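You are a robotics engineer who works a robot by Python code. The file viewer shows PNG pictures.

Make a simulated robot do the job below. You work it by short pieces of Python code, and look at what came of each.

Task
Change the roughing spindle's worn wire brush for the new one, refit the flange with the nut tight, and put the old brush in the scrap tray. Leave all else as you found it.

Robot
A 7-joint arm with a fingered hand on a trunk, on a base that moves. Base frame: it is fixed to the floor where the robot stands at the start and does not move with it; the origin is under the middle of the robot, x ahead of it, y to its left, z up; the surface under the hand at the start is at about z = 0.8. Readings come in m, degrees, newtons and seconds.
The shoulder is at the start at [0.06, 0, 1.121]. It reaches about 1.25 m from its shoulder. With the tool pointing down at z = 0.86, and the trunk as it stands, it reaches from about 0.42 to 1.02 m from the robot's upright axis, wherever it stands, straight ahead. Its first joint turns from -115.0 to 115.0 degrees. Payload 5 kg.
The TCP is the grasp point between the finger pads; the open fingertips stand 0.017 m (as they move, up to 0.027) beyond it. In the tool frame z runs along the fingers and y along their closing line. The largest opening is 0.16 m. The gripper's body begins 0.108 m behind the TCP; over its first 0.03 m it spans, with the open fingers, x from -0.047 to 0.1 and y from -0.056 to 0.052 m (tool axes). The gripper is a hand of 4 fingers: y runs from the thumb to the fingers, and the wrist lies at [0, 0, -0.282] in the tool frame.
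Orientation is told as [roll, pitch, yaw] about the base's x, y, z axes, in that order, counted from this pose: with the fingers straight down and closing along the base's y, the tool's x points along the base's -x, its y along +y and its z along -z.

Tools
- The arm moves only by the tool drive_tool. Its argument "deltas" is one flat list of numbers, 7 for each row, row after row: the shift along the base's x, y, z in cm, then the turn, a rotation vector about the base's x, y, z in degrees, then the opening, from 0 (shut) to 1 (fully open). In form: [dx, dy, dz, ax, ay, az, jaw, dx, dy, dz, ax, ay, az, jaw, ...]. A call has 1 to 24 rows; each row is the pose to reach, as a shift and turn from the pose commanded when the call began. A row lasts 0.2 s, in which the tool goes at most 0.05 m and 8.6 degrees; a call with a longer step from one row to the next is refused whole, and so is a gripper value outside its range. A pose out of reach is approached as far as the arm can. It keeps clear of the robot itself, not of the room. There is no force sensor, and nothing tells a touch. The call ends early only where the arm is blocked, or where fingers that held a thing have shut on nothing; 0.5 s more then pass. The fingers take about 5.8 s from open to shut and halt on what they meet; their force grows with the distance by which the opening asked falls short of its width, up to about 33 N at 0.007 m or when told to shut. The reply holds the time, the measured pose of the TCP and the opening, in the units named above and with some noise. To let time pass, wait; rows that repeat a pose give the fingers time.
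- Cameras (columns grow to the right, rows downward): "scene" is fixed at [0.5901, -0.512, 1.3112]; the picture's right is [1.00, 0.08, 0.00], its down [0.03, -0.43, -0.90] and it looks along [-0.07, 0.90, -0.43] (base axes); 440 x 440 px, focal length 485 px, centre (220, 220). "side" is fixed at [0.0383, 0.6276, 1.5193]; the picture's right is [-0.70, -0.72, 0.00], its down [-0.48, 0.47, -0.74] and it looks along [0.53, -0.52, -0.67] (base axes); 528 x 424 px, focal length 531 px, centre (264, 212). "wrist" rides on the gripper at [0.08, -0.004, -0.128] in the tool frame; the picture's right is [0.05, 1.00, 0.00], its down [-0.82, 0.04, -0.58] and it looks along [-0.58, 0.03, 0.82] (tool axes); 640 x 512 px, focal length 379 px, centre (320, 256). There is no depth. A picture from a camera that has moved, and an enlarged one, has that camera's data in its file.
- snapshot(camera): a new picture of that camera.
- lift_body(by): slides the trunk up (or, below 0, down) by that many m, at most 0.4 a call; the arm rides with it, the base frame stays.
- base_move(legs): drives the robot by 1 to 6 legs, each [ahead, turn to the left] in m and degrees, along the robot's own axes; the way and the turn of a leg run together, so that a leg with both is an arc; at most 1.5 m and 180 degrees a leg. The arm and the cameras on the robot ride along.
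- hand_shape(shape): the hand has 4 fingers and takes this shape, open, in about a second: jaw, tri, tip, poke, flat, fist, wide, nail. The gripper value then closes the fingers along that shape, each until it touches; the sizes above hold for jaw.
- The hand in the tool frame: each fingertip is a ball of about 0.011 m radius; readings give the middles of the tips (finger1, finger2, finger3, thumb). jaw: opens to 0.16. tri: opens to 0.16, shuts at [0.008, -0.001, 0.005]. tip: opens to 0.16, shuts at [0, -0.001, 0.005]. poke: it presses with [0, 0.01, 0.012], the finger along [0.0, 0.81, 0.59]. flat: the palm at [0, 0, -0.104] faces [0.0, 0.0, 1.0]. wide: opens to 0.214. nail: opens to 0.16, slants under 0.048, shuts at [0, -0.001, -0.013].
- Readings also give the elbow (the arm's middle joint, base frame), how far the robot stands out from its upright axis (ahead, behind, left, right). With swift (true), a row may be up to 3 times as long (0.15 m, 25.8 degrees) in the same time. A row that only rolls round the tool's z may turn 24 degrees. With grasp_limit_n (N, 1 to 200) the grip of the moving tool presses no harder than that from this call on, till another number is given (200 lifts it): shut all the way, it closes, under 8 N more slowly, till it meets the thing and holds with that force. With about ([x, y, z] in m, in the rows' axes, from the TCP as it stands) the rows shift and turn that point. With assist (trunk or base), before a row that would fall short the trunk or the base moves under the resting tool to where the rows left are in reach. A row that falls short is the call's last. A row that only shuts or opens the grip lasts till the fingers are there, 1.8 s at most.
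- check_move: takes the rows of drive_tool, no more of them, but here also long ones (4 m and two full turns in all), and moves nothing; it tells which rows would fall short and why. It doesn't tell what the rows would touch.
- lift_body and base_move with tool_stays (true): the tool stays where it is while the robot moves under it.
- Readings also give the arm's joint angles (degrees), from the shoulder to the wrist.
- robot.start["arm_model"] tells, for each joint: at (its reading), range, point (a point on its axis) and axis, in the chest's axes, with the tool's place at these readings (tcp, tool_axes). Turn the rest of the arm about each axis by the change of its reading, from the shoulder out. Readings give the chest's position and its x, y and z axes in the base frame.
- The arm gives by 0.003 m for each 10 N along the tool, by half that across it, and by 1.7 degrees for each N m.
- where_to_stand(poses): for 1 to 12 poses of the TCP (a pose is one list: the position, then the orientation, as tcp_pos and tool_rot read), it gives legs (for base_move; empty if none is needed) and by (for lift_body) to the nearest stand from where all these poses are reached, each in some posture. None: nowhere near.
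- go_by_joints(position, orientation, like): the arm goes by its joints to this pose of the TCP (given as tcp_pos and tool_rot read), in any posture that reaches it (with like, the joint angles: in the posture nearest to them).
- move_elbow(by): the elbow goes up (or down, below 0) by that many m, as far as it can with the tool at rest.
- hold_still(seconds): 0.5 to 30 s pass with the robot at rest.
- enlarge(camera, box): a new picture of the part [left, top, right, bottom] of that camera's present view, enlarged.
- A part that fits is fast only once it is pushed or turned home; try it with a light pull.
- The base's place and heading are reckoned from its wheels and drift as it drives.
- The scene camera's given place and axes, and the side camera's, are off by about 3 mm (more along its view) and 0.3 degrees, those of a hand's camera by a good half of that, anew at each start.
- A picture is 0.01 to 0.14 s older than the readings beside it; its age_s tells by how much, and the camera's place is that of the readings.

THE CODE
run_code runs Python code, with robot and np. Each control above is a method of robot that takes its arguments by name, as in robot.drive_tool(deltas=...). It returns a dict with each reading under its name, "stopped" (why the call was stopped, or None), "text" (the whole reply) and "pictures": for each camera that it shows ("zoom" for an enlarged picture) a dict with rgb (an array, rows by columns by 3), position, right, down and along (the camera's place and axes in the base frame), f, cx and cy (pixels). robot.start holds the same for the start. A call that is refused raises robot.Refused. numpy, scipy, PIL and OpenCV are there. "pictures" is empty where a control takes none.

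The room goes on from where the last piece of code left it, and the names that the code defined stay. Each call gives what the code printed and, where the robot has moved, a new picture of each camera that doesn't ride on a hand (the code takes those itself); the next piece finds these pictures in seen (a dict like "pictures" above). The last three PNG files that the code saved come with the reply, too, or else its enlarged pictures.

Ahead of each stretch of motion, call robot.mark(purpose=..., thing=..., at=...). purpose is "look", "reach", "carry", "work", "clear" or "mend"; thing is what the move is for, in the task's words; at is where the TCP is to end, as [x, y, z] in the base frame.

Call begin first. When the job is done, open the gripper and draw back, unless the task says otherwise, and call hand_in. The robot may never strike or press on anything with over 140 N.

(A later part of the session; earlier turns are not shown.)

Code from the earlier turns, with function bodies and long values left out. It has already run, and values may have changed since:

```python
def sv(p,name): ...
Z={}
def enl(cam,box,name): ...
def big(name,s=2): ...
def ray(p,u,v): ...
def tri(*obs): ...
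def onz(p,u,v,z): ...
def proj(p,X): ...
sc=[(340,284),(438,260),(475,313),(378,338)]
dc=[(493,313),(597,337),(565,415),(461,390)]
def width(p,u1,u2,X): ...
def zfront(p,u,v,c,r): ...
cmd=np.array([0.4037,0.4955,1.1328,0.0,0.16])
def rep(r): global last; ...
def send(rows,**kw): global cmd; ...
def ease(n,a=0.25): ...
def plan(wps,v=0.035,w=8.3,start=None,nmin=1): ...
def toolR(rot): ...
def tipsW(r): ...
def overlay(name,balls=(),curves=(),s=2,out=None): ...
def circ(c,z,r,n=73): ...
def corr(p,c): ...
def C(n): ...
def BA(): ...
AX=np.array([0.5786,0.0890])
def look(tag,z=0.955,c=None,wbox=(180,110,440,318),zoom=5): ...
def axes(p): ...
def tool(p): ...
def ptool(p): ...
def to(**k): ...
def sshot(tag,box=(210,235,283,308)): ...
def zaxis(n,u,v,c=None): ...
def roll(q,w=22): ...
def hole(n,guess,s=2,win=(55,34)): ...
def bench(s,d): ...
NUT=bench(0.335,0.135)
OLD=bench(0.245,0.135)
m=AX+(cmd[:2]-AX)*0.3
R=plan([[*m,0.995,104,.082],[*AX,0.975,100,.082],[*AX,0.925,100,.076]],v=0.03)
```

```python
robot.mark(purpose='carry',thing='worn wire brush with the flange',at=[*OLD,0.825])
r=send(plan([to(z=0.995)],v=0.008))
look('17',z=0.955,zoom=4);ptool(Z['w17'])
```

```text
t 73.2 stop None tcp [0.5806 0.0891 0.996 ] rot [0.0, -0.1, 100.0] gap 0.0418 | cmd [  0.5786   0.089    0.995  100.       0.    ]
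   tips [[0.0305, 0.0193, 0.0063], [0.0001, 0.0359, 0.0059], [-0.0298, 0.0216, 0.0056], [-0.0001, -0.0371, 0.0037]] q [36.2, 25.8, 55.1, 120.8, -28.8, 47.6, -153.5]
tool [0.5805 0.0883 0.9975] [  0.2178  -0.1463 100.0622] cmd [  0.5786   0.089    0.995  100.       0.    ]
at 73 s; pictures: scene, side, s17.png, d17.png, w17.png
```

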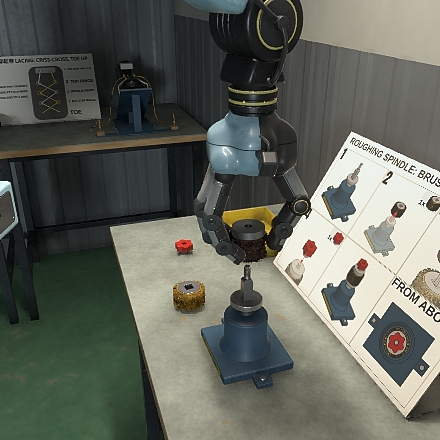

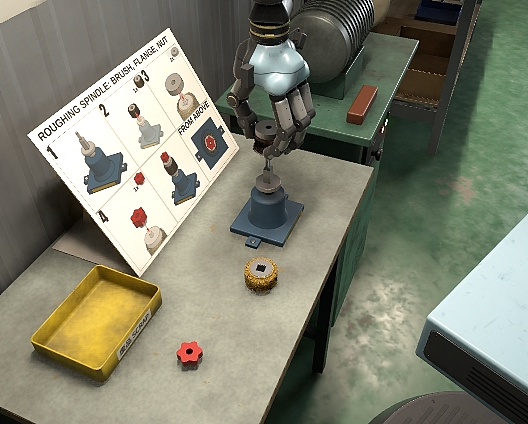

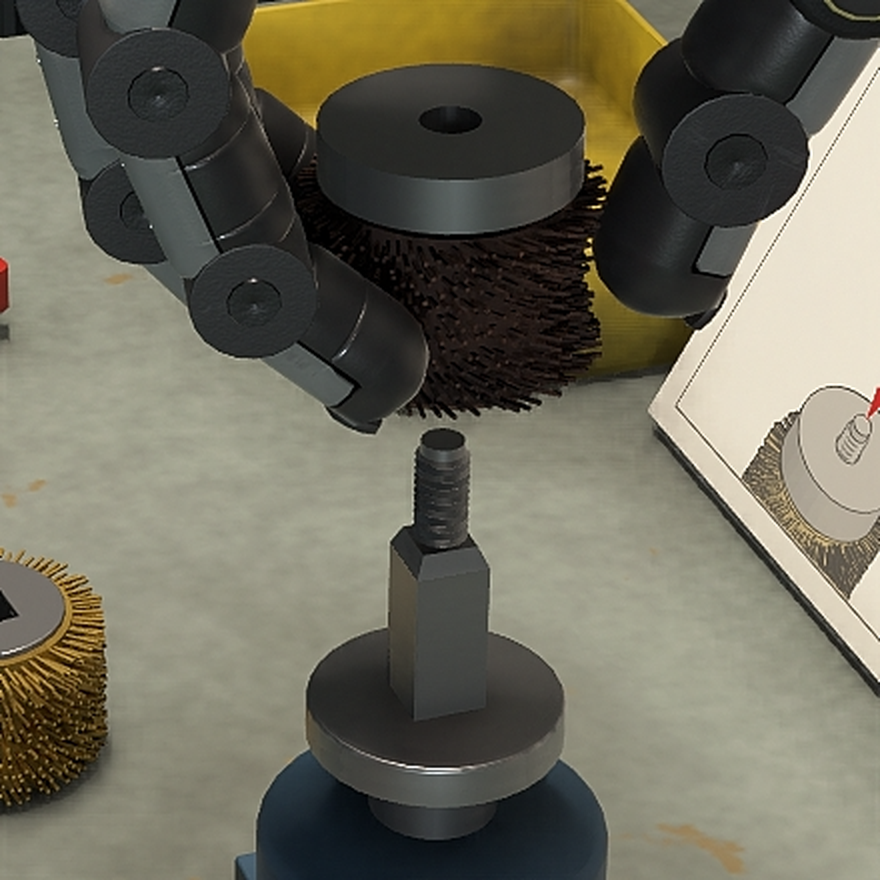

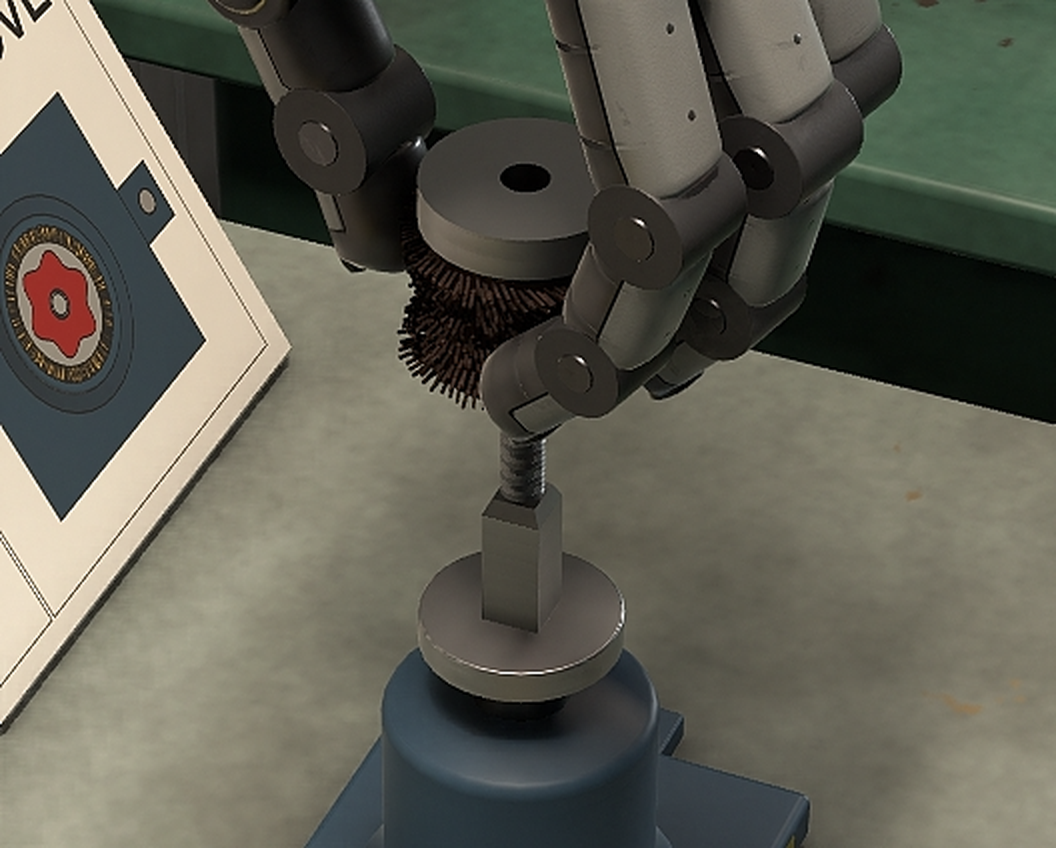

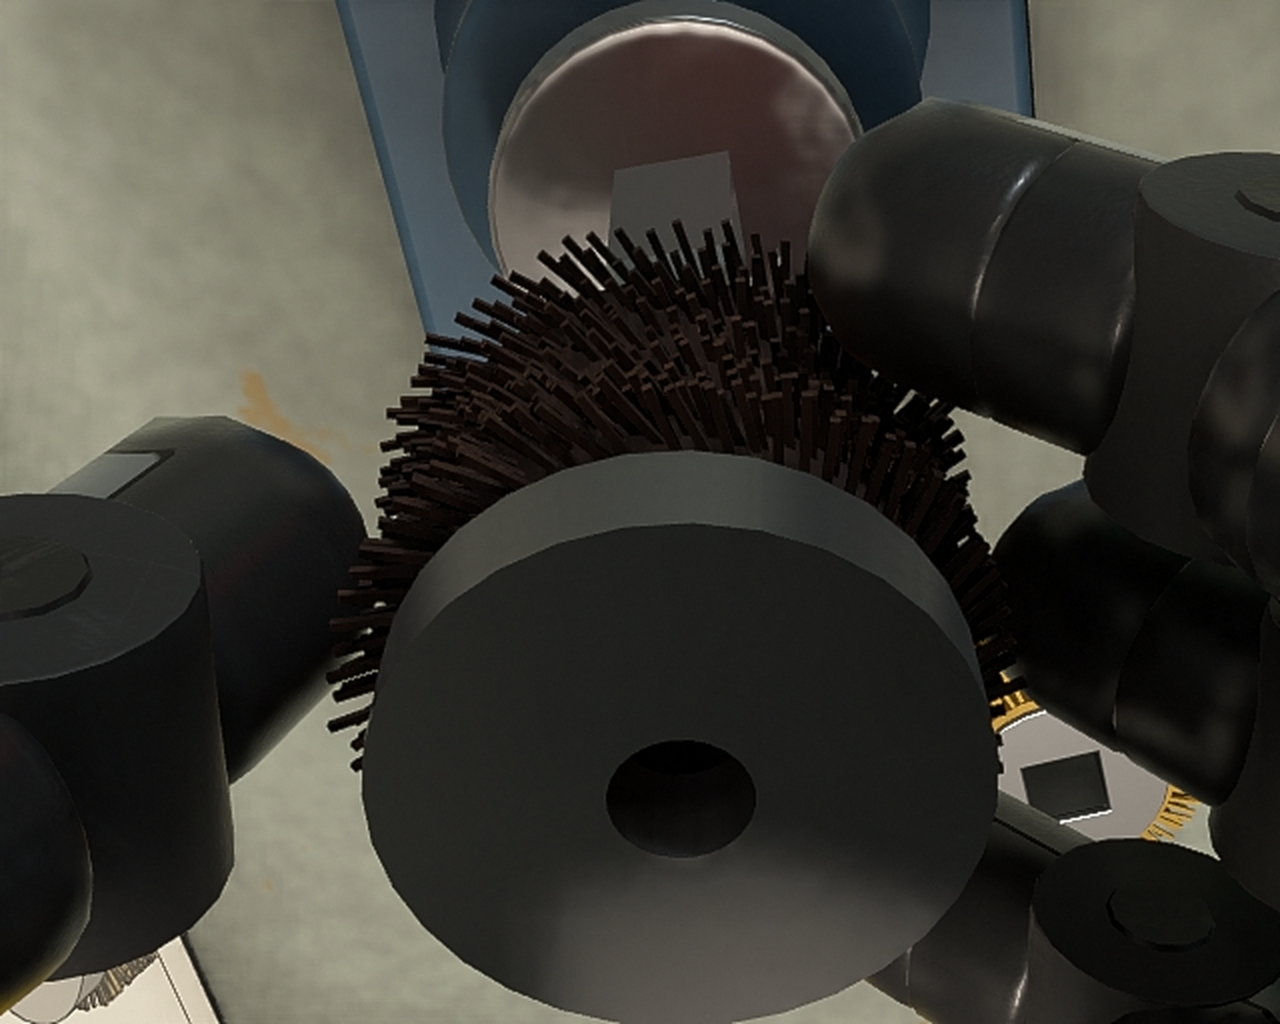

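```python
m1=AX+(OLD-AX)*0.3;m2=AX+(OLD-AX)*0.9
R=plan([[*m1,0.993,104,0],[*m2,0.915,111,0],[*OLD,0.86,112,0],[*OLD,0.833,112,0]],v=0.022)
R=np.vstack([R,[[*OLD,0.828,112,0],[*OLD,0.8248,112,0]]])
r=send(R)
look('18',z=0.83,c=OLD);ptool(Z['w18'])
look('19',z=0.925,zoom=6);big('s18');big('s19');big('d19')
```

```text
t 77.2 stop None tcp [0.4749 0.3104 0.8264] rot [0.0, -0.1, 112.1] gap 0.0418 | cmd [  0.4732   0.3105   0.8248 112.       0.    ]
   tips [[0.0305, 0.0193, 0.0063], [0.0001, 0.0359, 0.0059], [-0.0298, 0.0216, 0.0056], [-0.0001, -0.0371, 0.0037]] q [-3.5, 40.0, 39.7, 125.5, -50.5, 31.9, -120.3]
tool [0.474  0.3092 0.8273] [  0.03    -0.1448 112.1285] cmd [  0.4732   0.3105   0.8248 112.       0.    ]
at 77 s; pictures: scene, side, s18.png, s19.png, d19.png
```

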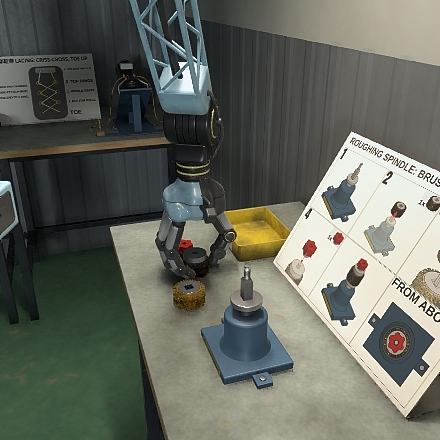

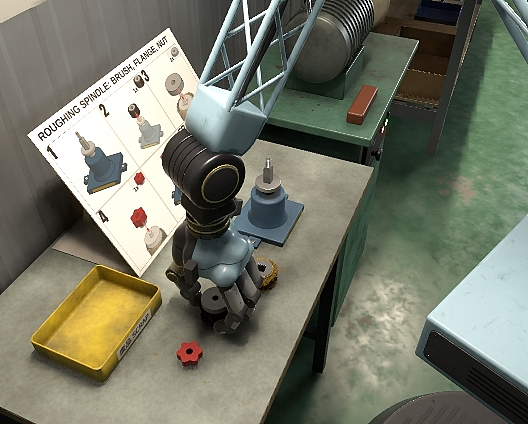

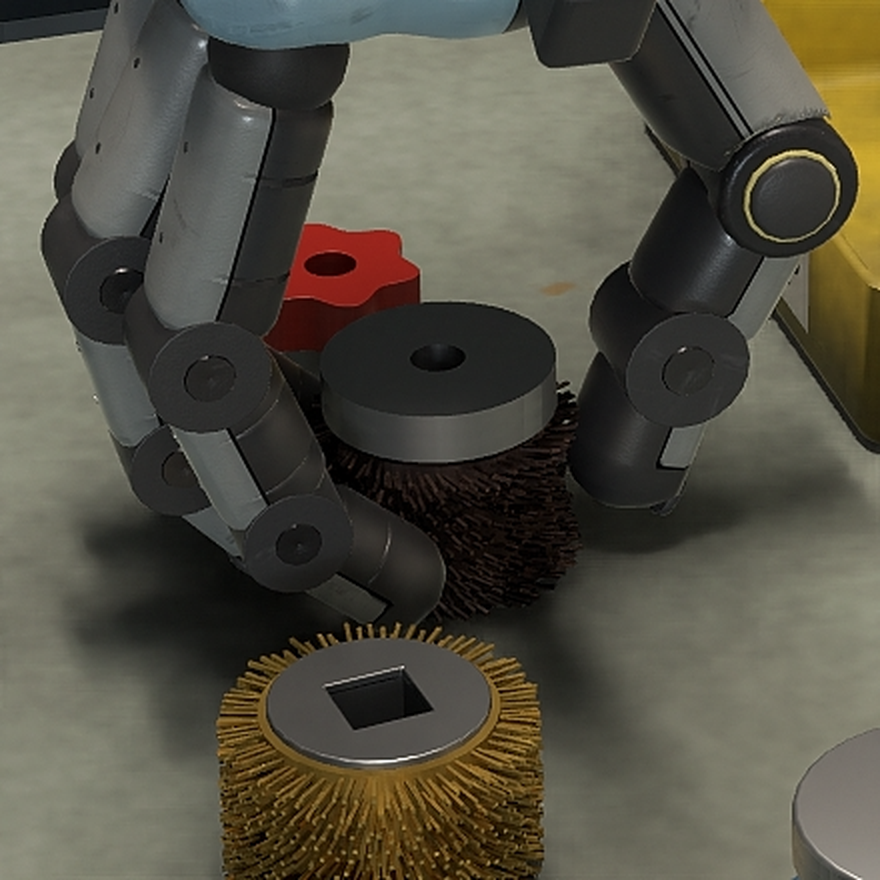

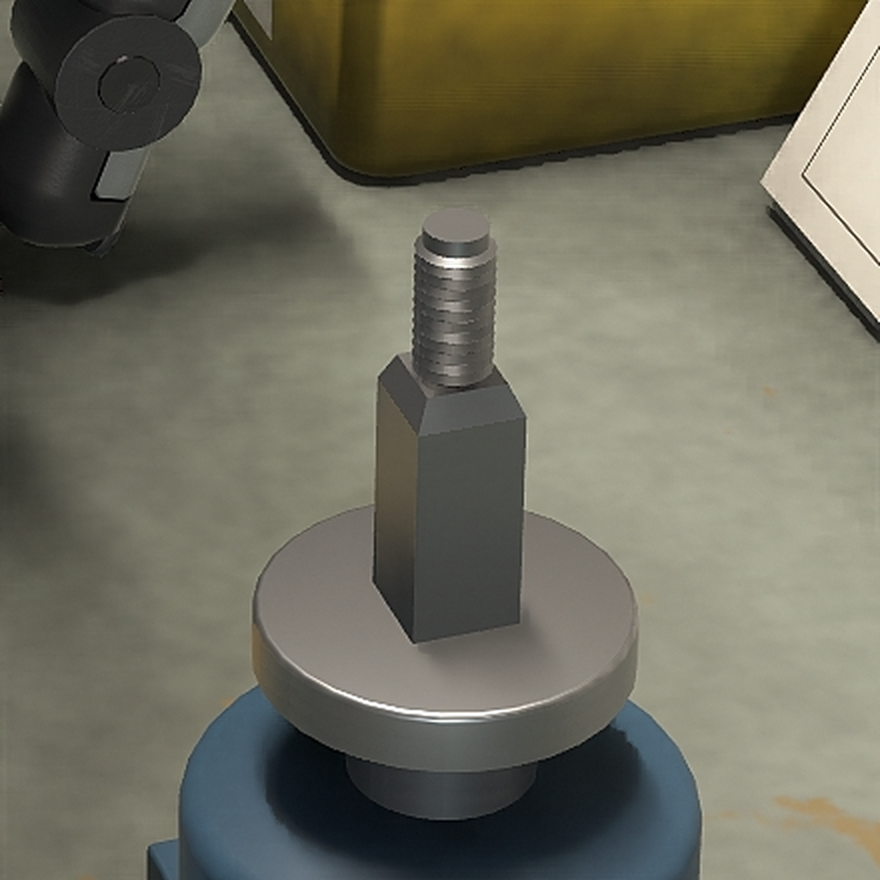

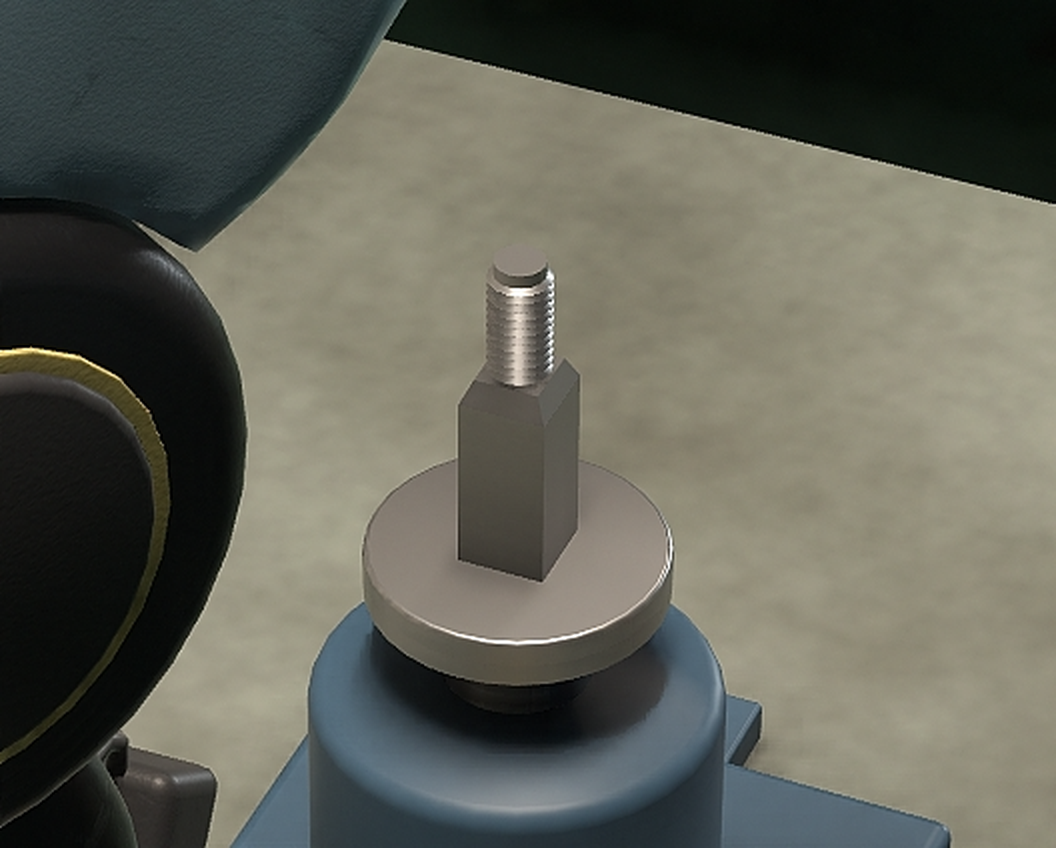

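```python
def sq(n,c,z,closed=False):
    P=np.array([onz(C(n),u/2,v/2,z) for u,v in c]);E=(np.roll(P,-1,0)-P)[:len(P) if closed else -1]
    print(n,'centre',(P[0]+P[2])/2 if not closed else P.mean(0),'sides',np.linalg.norm(E,axis=1),'angle',np.degrees(np.arctan2(E[:,1],E[:,0]))%90)
sq('s19',[(373,580),(414,643),(520,622)],0.9008)
sq('d19',[(458,559),(542,582),(578,528)],0.9008)
print('stud top',tri((C('s19'),456/2,224/2),(C('d19'),520.5/2,260/2)))
sq('s2',sc,0.8368,True);sq('d2',dc,0.8368,True)
print(onz(C('s18'),438/2,357.5/2,0.8468))
big('d18');big('w18')
```

```text
s19 centre [0.5796 0.0905 0.9008] sides [0.0143 0.014 ] angle [23.0607 22.9647]
d19 centre [0.5802 0.0886 0.9008] sides [0.0141 0.0144] angle [22.4153 22.4053]
stud top (array([0.5796, 0.0892, 0.9557]), [0.0001, 0.0001])
s2 centre [0.4754 0.2087 0.8368] sides [0.0154 0.0154 0.0152 0.0156] angle [28.9621 28.1613 29.725  29.1534]
d2 centre [0.4758 0.208  0.8368] sides [0.0157 0.0155 0.0156 0.0154] angle [28.6536 28.4879 28.2005 28.9718]
[0.4729 0.3133 0.8468]
at 77 s; pictures: d18.png, w18.png
```

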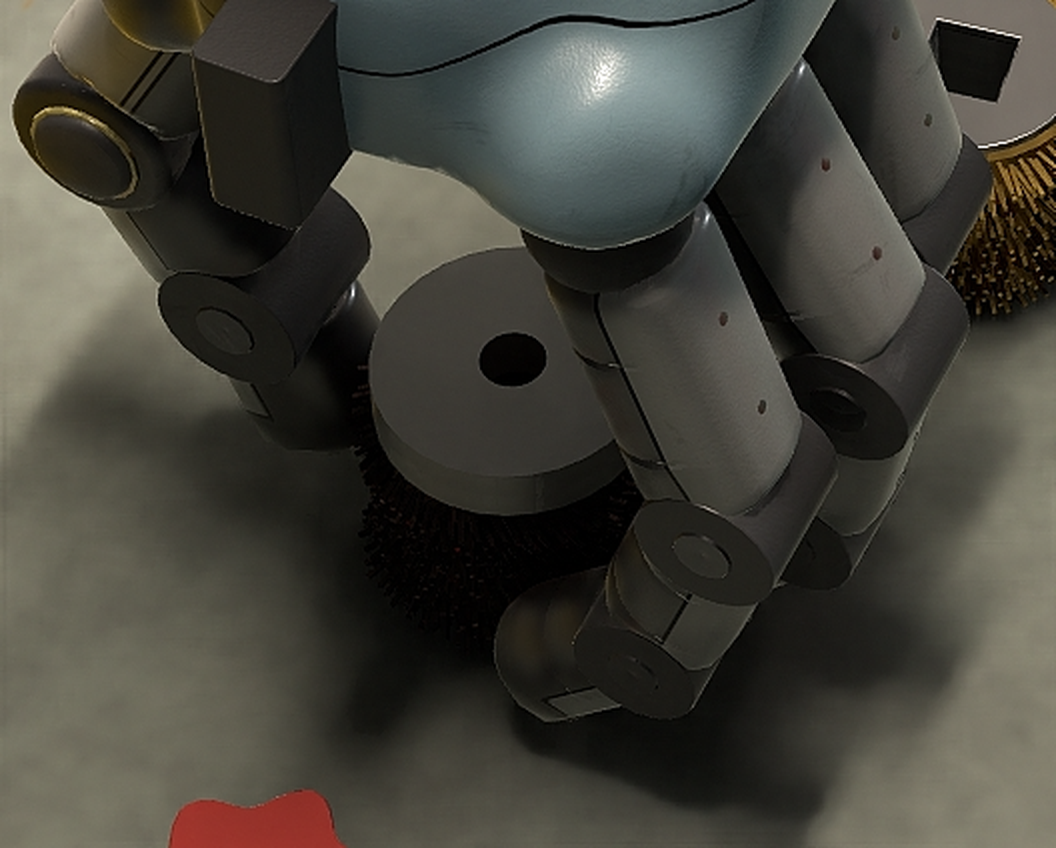

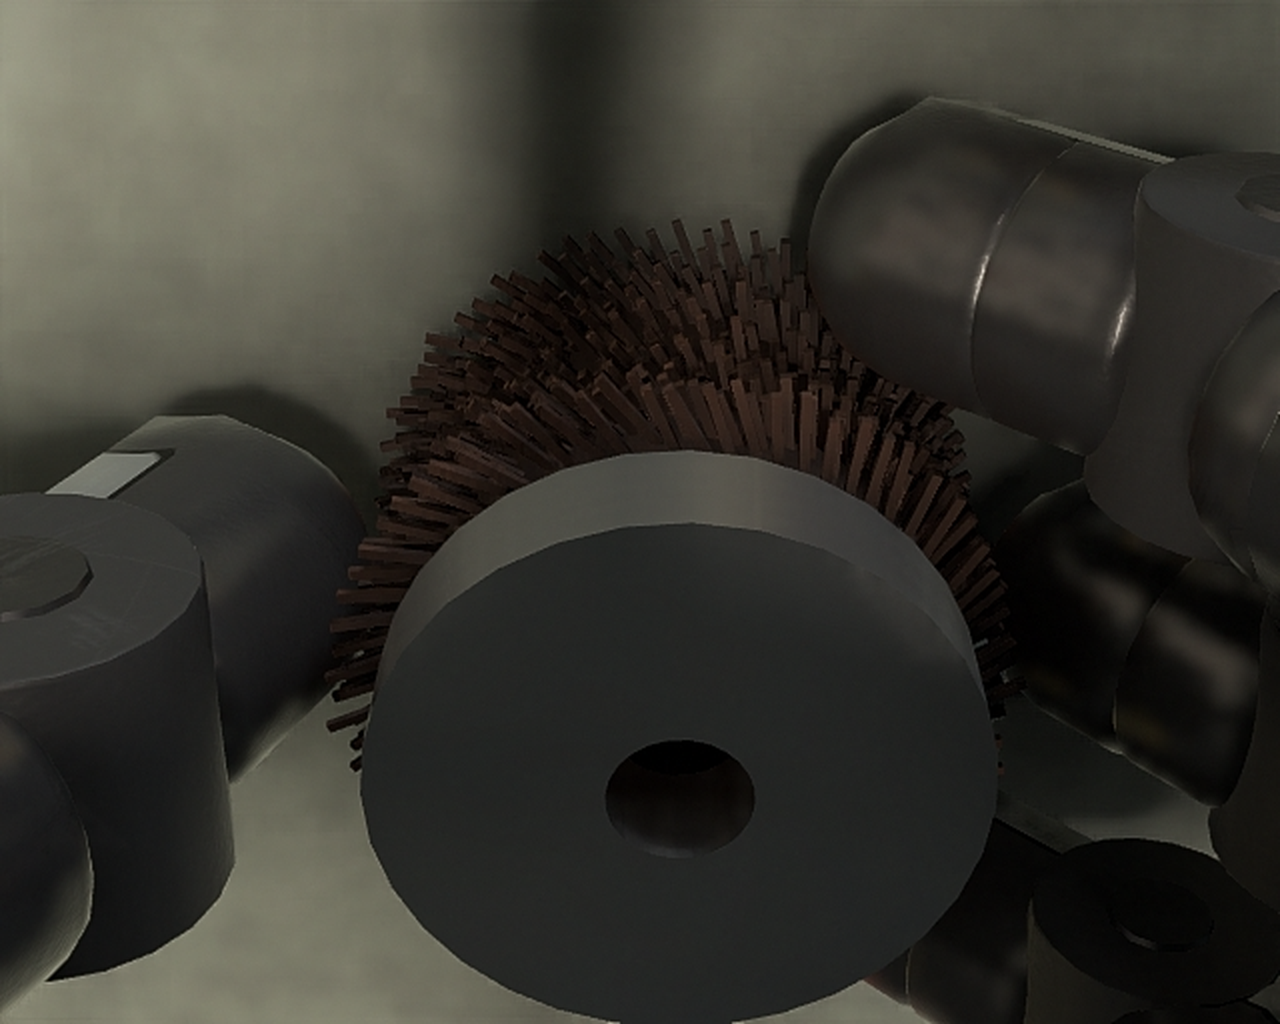

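```python
ft=tri((C('s18'),438/2,357.5/2),(C('d18'),512.5/2,359.5/2));print(ft)
dz=float(np.clip(0.8468-ft[0][2],-0.002,0))
if dz<-0.0005: r=send([to(dz=dz-0.0003)])
robot.mark(purpose='clear',thing='worn wire brush',at=[*OLD,0.88])
r=send([to(g=0.076)])
NB=np.array([0.4747,0.2083])
robot.mark(purpose='reach',thing='new wire brush',at=[*NB,0.824])
r=send(plan([[*OLD,0.868,112,.08],[*((OLD+NB)/2),0.888,109,.08],[*NB,0.862,106,.08],[*NB,0.824,106,.078]],v=0.025))
look('20',z=0.825,c=NB);ptool(Z['w20'])
```

```text
(array([0.4734, 0.3116, 0.8479]), [0.0002, 0.0002])
t 77.6 stop None tcp [0.4748 0.3107 0.8252] rot [0.0, -0.1, 112.1] gap 0.0418 | cmd [  0.4732   0.3105   0.8234 112.       0.    ]
   tips [[0.0305, 0.0193, 0.0063], [0.0001, 0.0359, 0.0059], [-0.0298, 0.0216, 0.0056], [0.0002, -0.0375, 0.0026]] q [-3.6, 40.1, 39.6, 125.5, -50.5, 31.9, -120.3]
t 79.4 stop None tcp [0.4735 0.3091 0.8236] rot [0.0, -0.1, 112.1] gap 0.0783 | cmd [  0.4732   0.3105   0.8234 112.       0.076 ]
   tips [[0.0306, 0.0476, 0.0059], [-0.0002, 0.0506, 0.0064], [-0.0296, 0.0481, 0.0062], [0.0008, -0.0525, 0.004]] q [-3.6, 40.1, 39.4, 125.5, -50.7, 31.7, -120.2]
t 81.8 stop None tcp [0.4762 0.2068 0.8246] rot [0.0, 0.0, 105.9] gap 0.0786 | cmd [  0.4747   0.2083   0.824  106.       0.078 ]
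   tips [[0.0302, 0.0498, 0.0053], [-0.0002, 0.0506, 0.0064], [-0.0291, 0.0502, 0.0062], [0.0, -0.0527, 0.0042]] q [5.7, 35.9, 36.9, 132.8, -51.8, 26.5, -121.6]
tool [0.4752 0.2051 0.8252] [  0.0626  -0.1275 105.8565] cmd [  0.4747   0.2083   0.824  106.       0.078 ]
at 82 s; pictures: scene, side, s20.png, d20.png, w20.png
```

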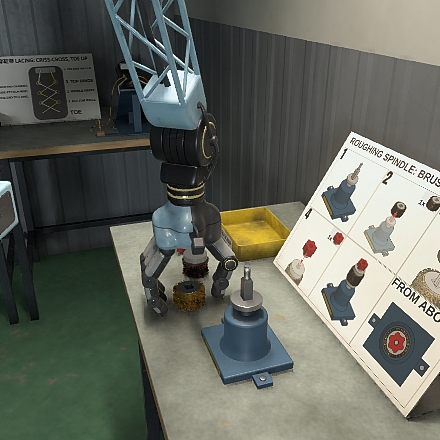

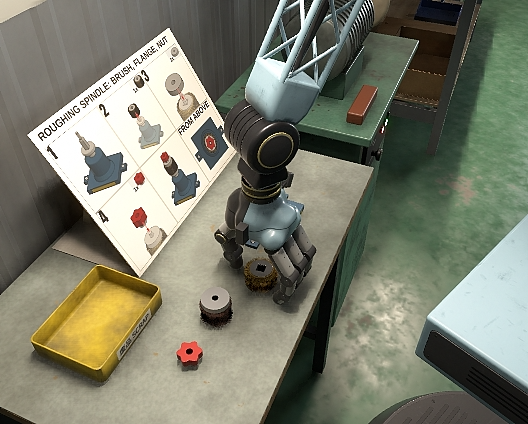

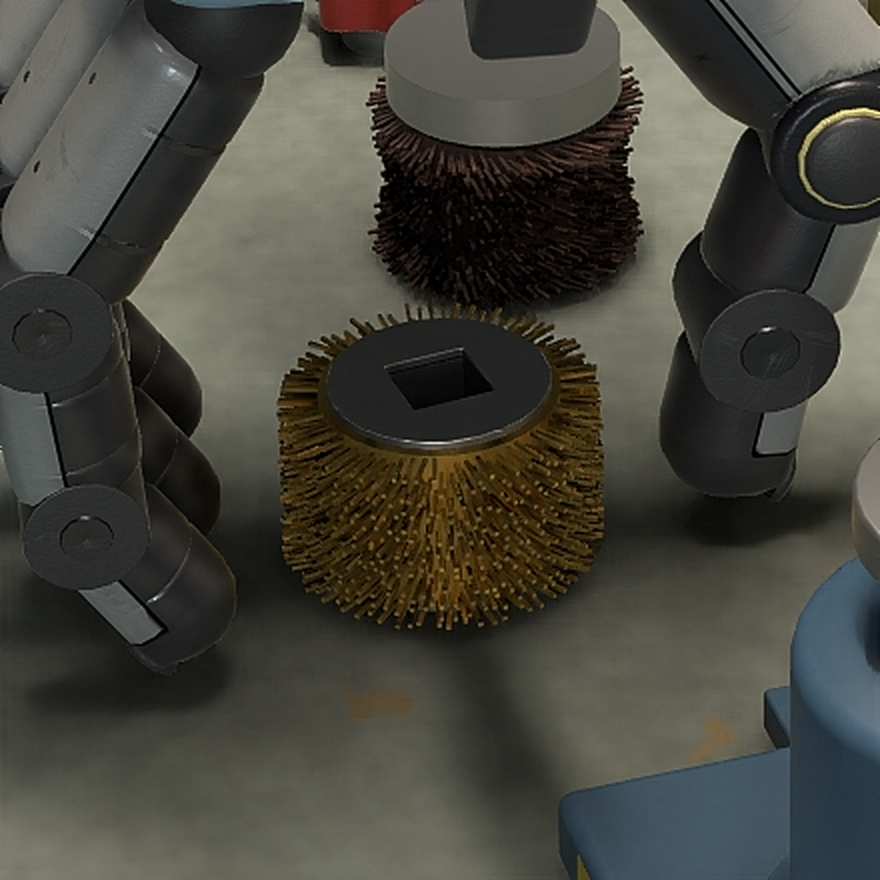

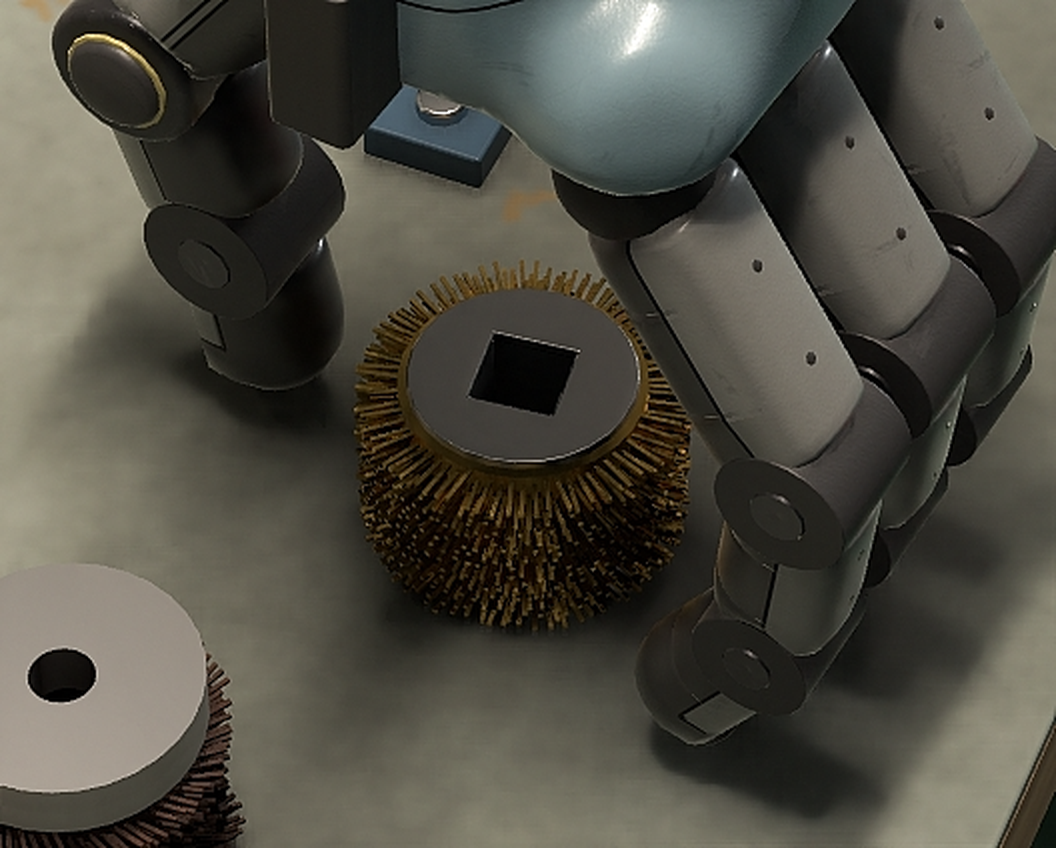

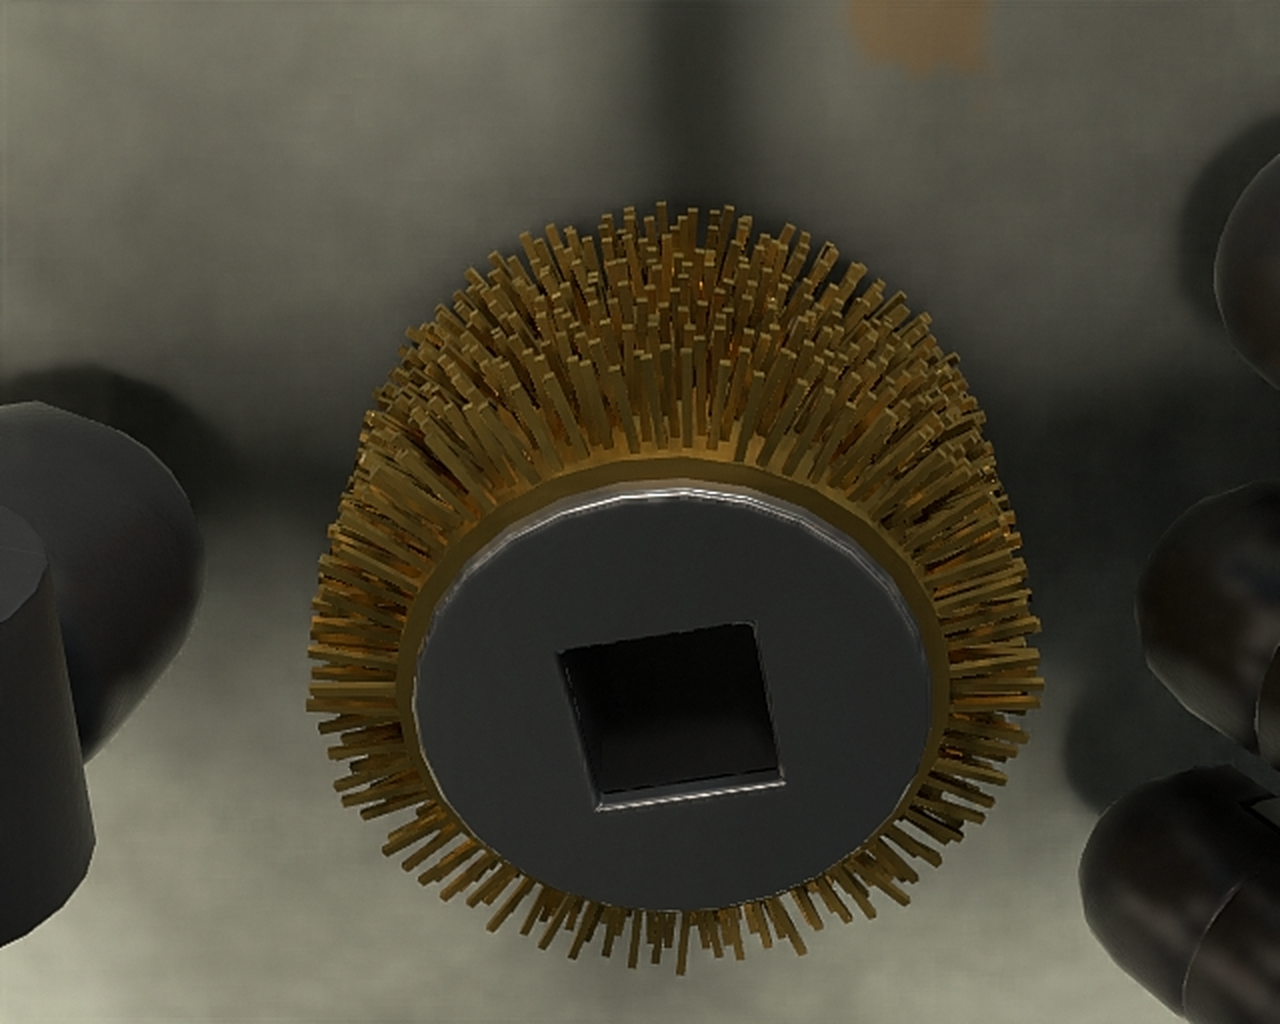

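```python
def intool(n,u,v,zt):
    t,R=tool(Z[n]);o,d=ray(C(n),u/2,v/2);o=R.T@(o-t);d=R.T@d;return o+d*(zt-o[2])/d[2]
e=intool('w20',673,716,-0.0123)
print(e,'nut',intool('w12',680,641,-0.002),'old',intool('w16',678,799,-0.022))
d=toolR([0,0,106])@np.array([e[0],0,0]);print(d)
if abs(e[0])>0.001: r=send([to(dx=d[0],dy=d[1],g=0.07),to(dx=d[0],dy=d[1],g=0)])
else: r=send([to(g=0)])
look('21',z=0.825,c=NB)
robot.mark(purpose='carry',thing='new wire brush',at=[*AX,0.924])
p0=cmd[:2].copy()
R=plan([[*p0,0.85,106,0],[*(p0+(AX-p0)*.2),0.96,105,0],[*(p0+(AX-p0)*.7),1.0,101.5,0],[*AX,0.987,100,0]],v=0.028);print(R[:,:3])
r=send(R)
look('22',z=0.965);ptool(Z['w22'])
```

```text
[-0.0007 -0.0003 -0.0123] nut [-0.0005  0.0002 -0.002 ] old [-0.0012  0.0002 -0.022 ]
[-0.0002  0.0007  0.    ]
t 85.2 stop None tcp [0.4761 0.2071 0.8244] rot [0.1, -0.1, 105.9] gap 0.0426 | cmd [  0.4747   0.2083   0.824  106.       0.    ]
   tips [[0.0298, 0.0183, 0.0055], [-0.0001, 0.0373, 0.0058], [-0.0297, 0.0226, 0.0055], [-0.0005, -0.0377, 0.0032]] q [5.7, 35.9, 36.9, 132.8, -51.8, 26.5, -121.6]
[[0.4747 0.2083 0.8337]
 [0.4747 0.2083 0.8541]
 [0.4768 0.2059 0.8827]
 [0.4813 0.2007 0.9119]
 [0.4877 0.1934 0.9384]
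 [0.4951 0.1848 0.9592]
 [0.5067 0.1716 0.9762]
 [0.5239 0.1518 0.9912]
 [0.5424 0.1306 0.9995]
 [0.5594 0.1111 0.998 ]
 [0.5724 0.0961 0.9915]
 [0.5786 0.089  0.987 ]]
t 88.1 stop None tcp [0.5812 0.0892 0.9877] rot [0.1, -0.1, 100.3] gap 0.0423 | cmd [  0.5786   0.089    0.987  100.       0.    ]
   tips [[0.0298, 0.0183, 0.0055], [0.0004, 0.0361, 0.0067], [-0.0297, 0.0226, 0.0055], [-0.0005, -0.0377, 0.0032]] q [36.1, 26.9, 55.1, 121.1, -30.3, 47.0, -152.6]
tool [0.5785 0.0876 0.9886] [  0.1257  -0.1563 100.2105] cmd [  0.5786   0.089    0.987  100.       0.    ]
at 88 s; pictures: scene, side, s22.png, d22.png, w22.png
```

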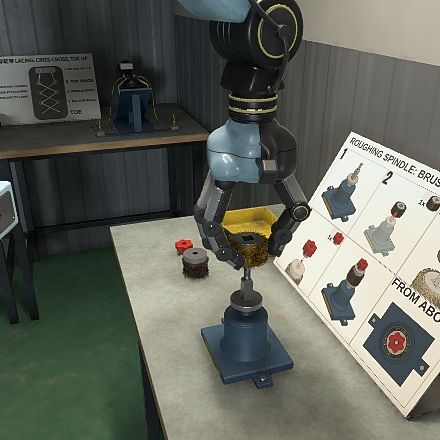

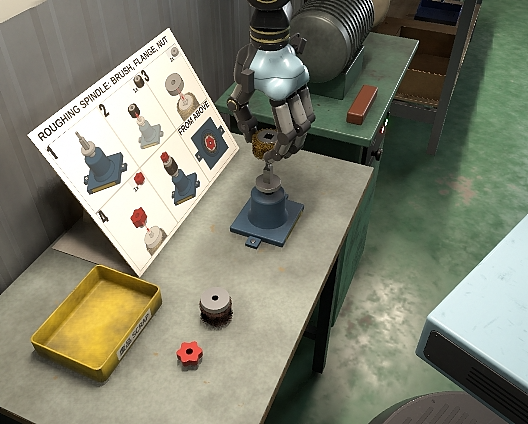

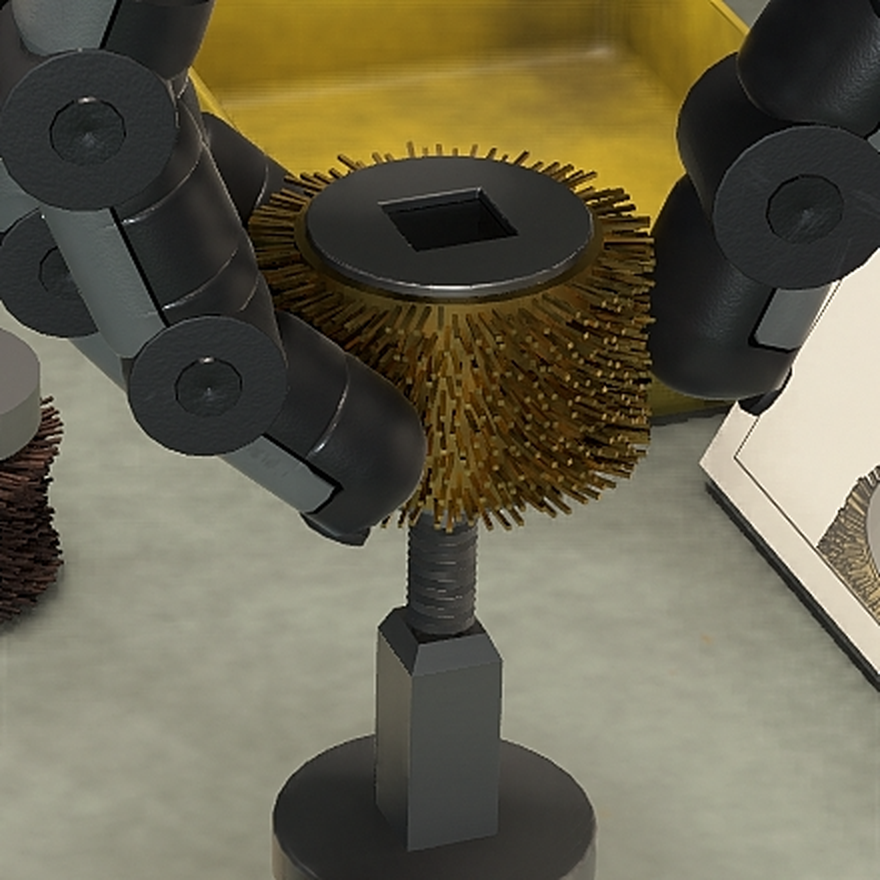

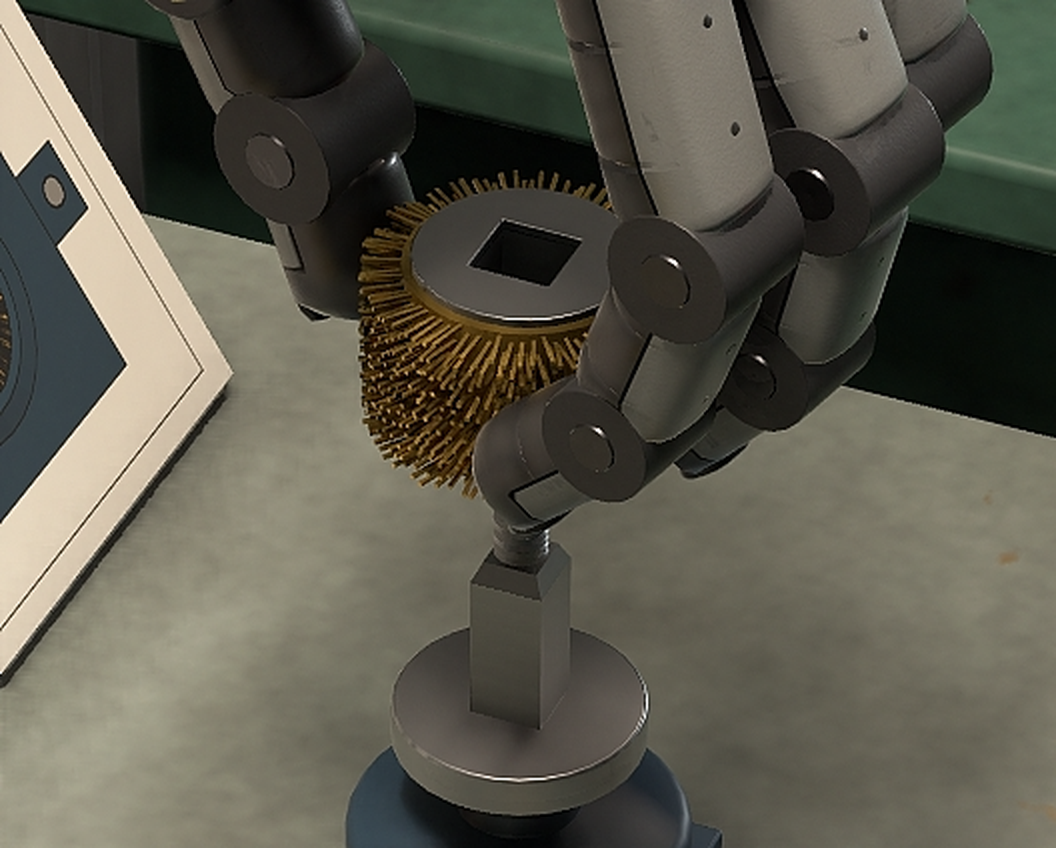

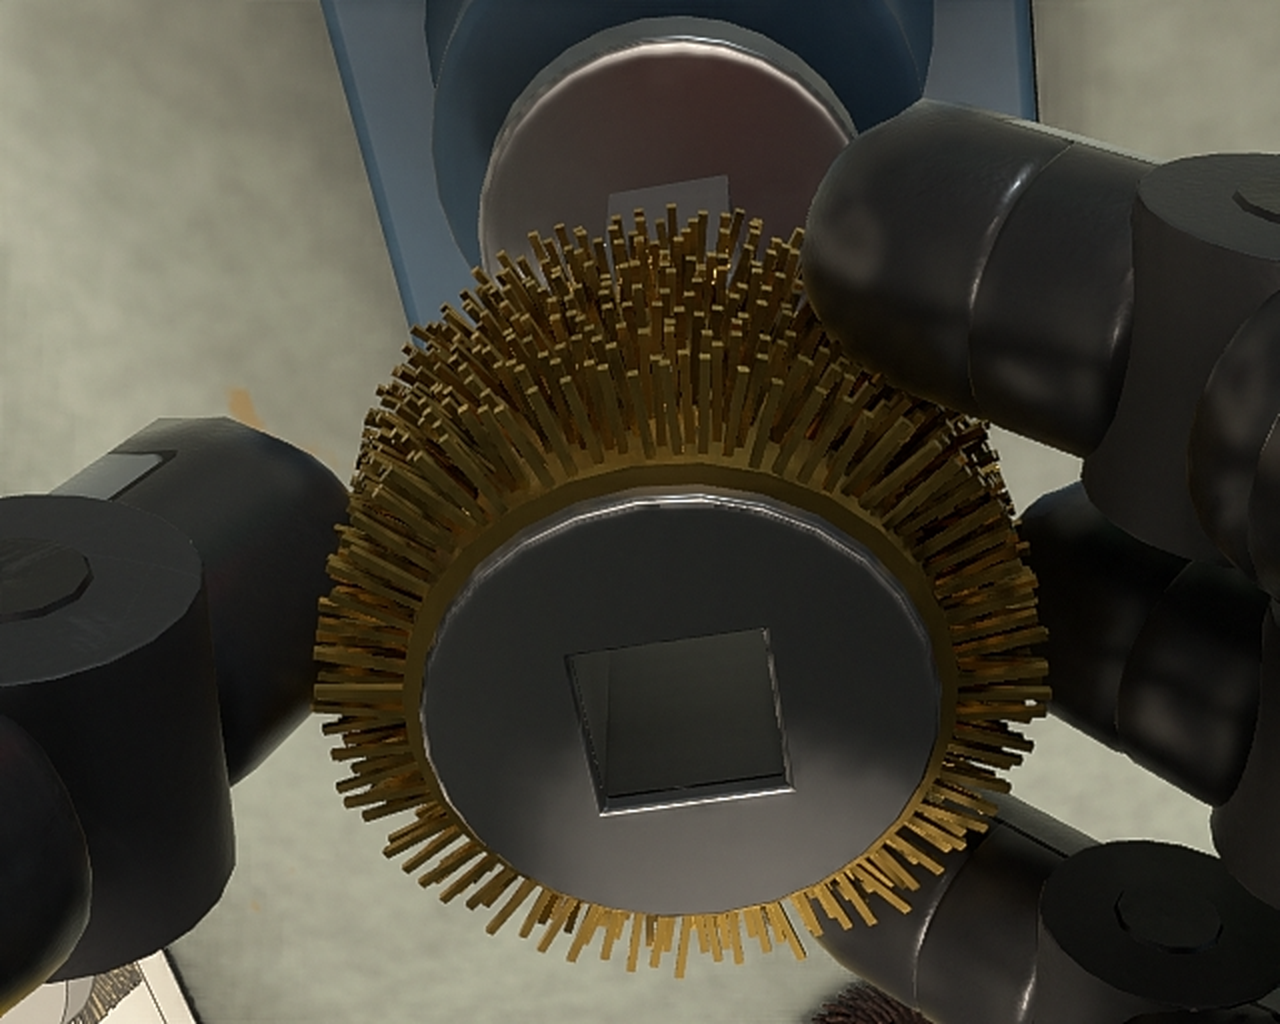

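```python
a=[(379,203),(481,188),(518,235),(414,251)];b=[(503,219),(584,238),(550,286),(468,265)]
x,e=tri((C('s22'),*(np.mean(a,0)/2)),(C('d22'),*(np.mean(b,0)/2)));print(x,e)
sq('s22',a,x[2],True);sq('d22',b,x[2],True);sq('w22',[(564,655),(769,626),(796,792),(601,816)],x[2],True)
P=np.array([onz(C('w22'),u/2,v/2,0.9012) for u,v in ((610,193),(726,175))]);E=P[1]-P[0];print(np.degrees(np.arctan2(E[1],E[0]))%90,P.mean(0)+0.0071*np.array([-.385,.923,0]))
```

```text
[0.5793 0.0888 1.0007] [0.0, 0.0]
s22 centre [0.5793 0.0889 1.0007] sides [0.0151 0.0147 0.0152 0.0148] angle [21.8207 21.4306 22.2197 21.1395]
d22 centre [0.5794 0.0887 1.0007] sides [0.0153 0.0158 0.0155 0.0154] angle [23.2068 23.1835 21.6508 22.388 ]
w22 centre [0.5778 0.0891 1.0007] sides [0.0155 0.0157 0.0156 0.0155] angle [22.7508 22.3713 22.0743 21.8636]
22.163581003719997 [0.5787 0.0893 0.9012]
at 88 s; pictures: none, as the robot has not moved
```

```python
r=send(plan([[0.5791,0.0893,0.972,100.2,0],[0.5791,0.0893,0.9212,100.2,0]],v=0.007))
look('23',z=0.93);ptool(Z['w23'])
```

```text
t 90.4 stop None tcp [0.5806 0.0877 0.9245] rot [0.0, 0.1, 100.4] gap 0.042 | cmd [  0.5791   0.0893   0.9212 100.2      0.    ]
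   tips [[0.0298, 0.0183, 0.0055], [0.0004, 0.0361, 0.0067], [-0.0297, 0.0226, 0.0055], [-0.0005, -0.0377, 0.0032]] q [30.5, 31.9, 48.8, 123.1, -37.4, 41.0, -146.6]
tool [0.5799 0.0892 0.9243] [  0.0235   0.108  100.1552] cmd [  0.5791   0.0893   0.9212 100.2      0.    ]
at 90 s; pictures: scene, side, s23.png, d23.png, w23.png
```

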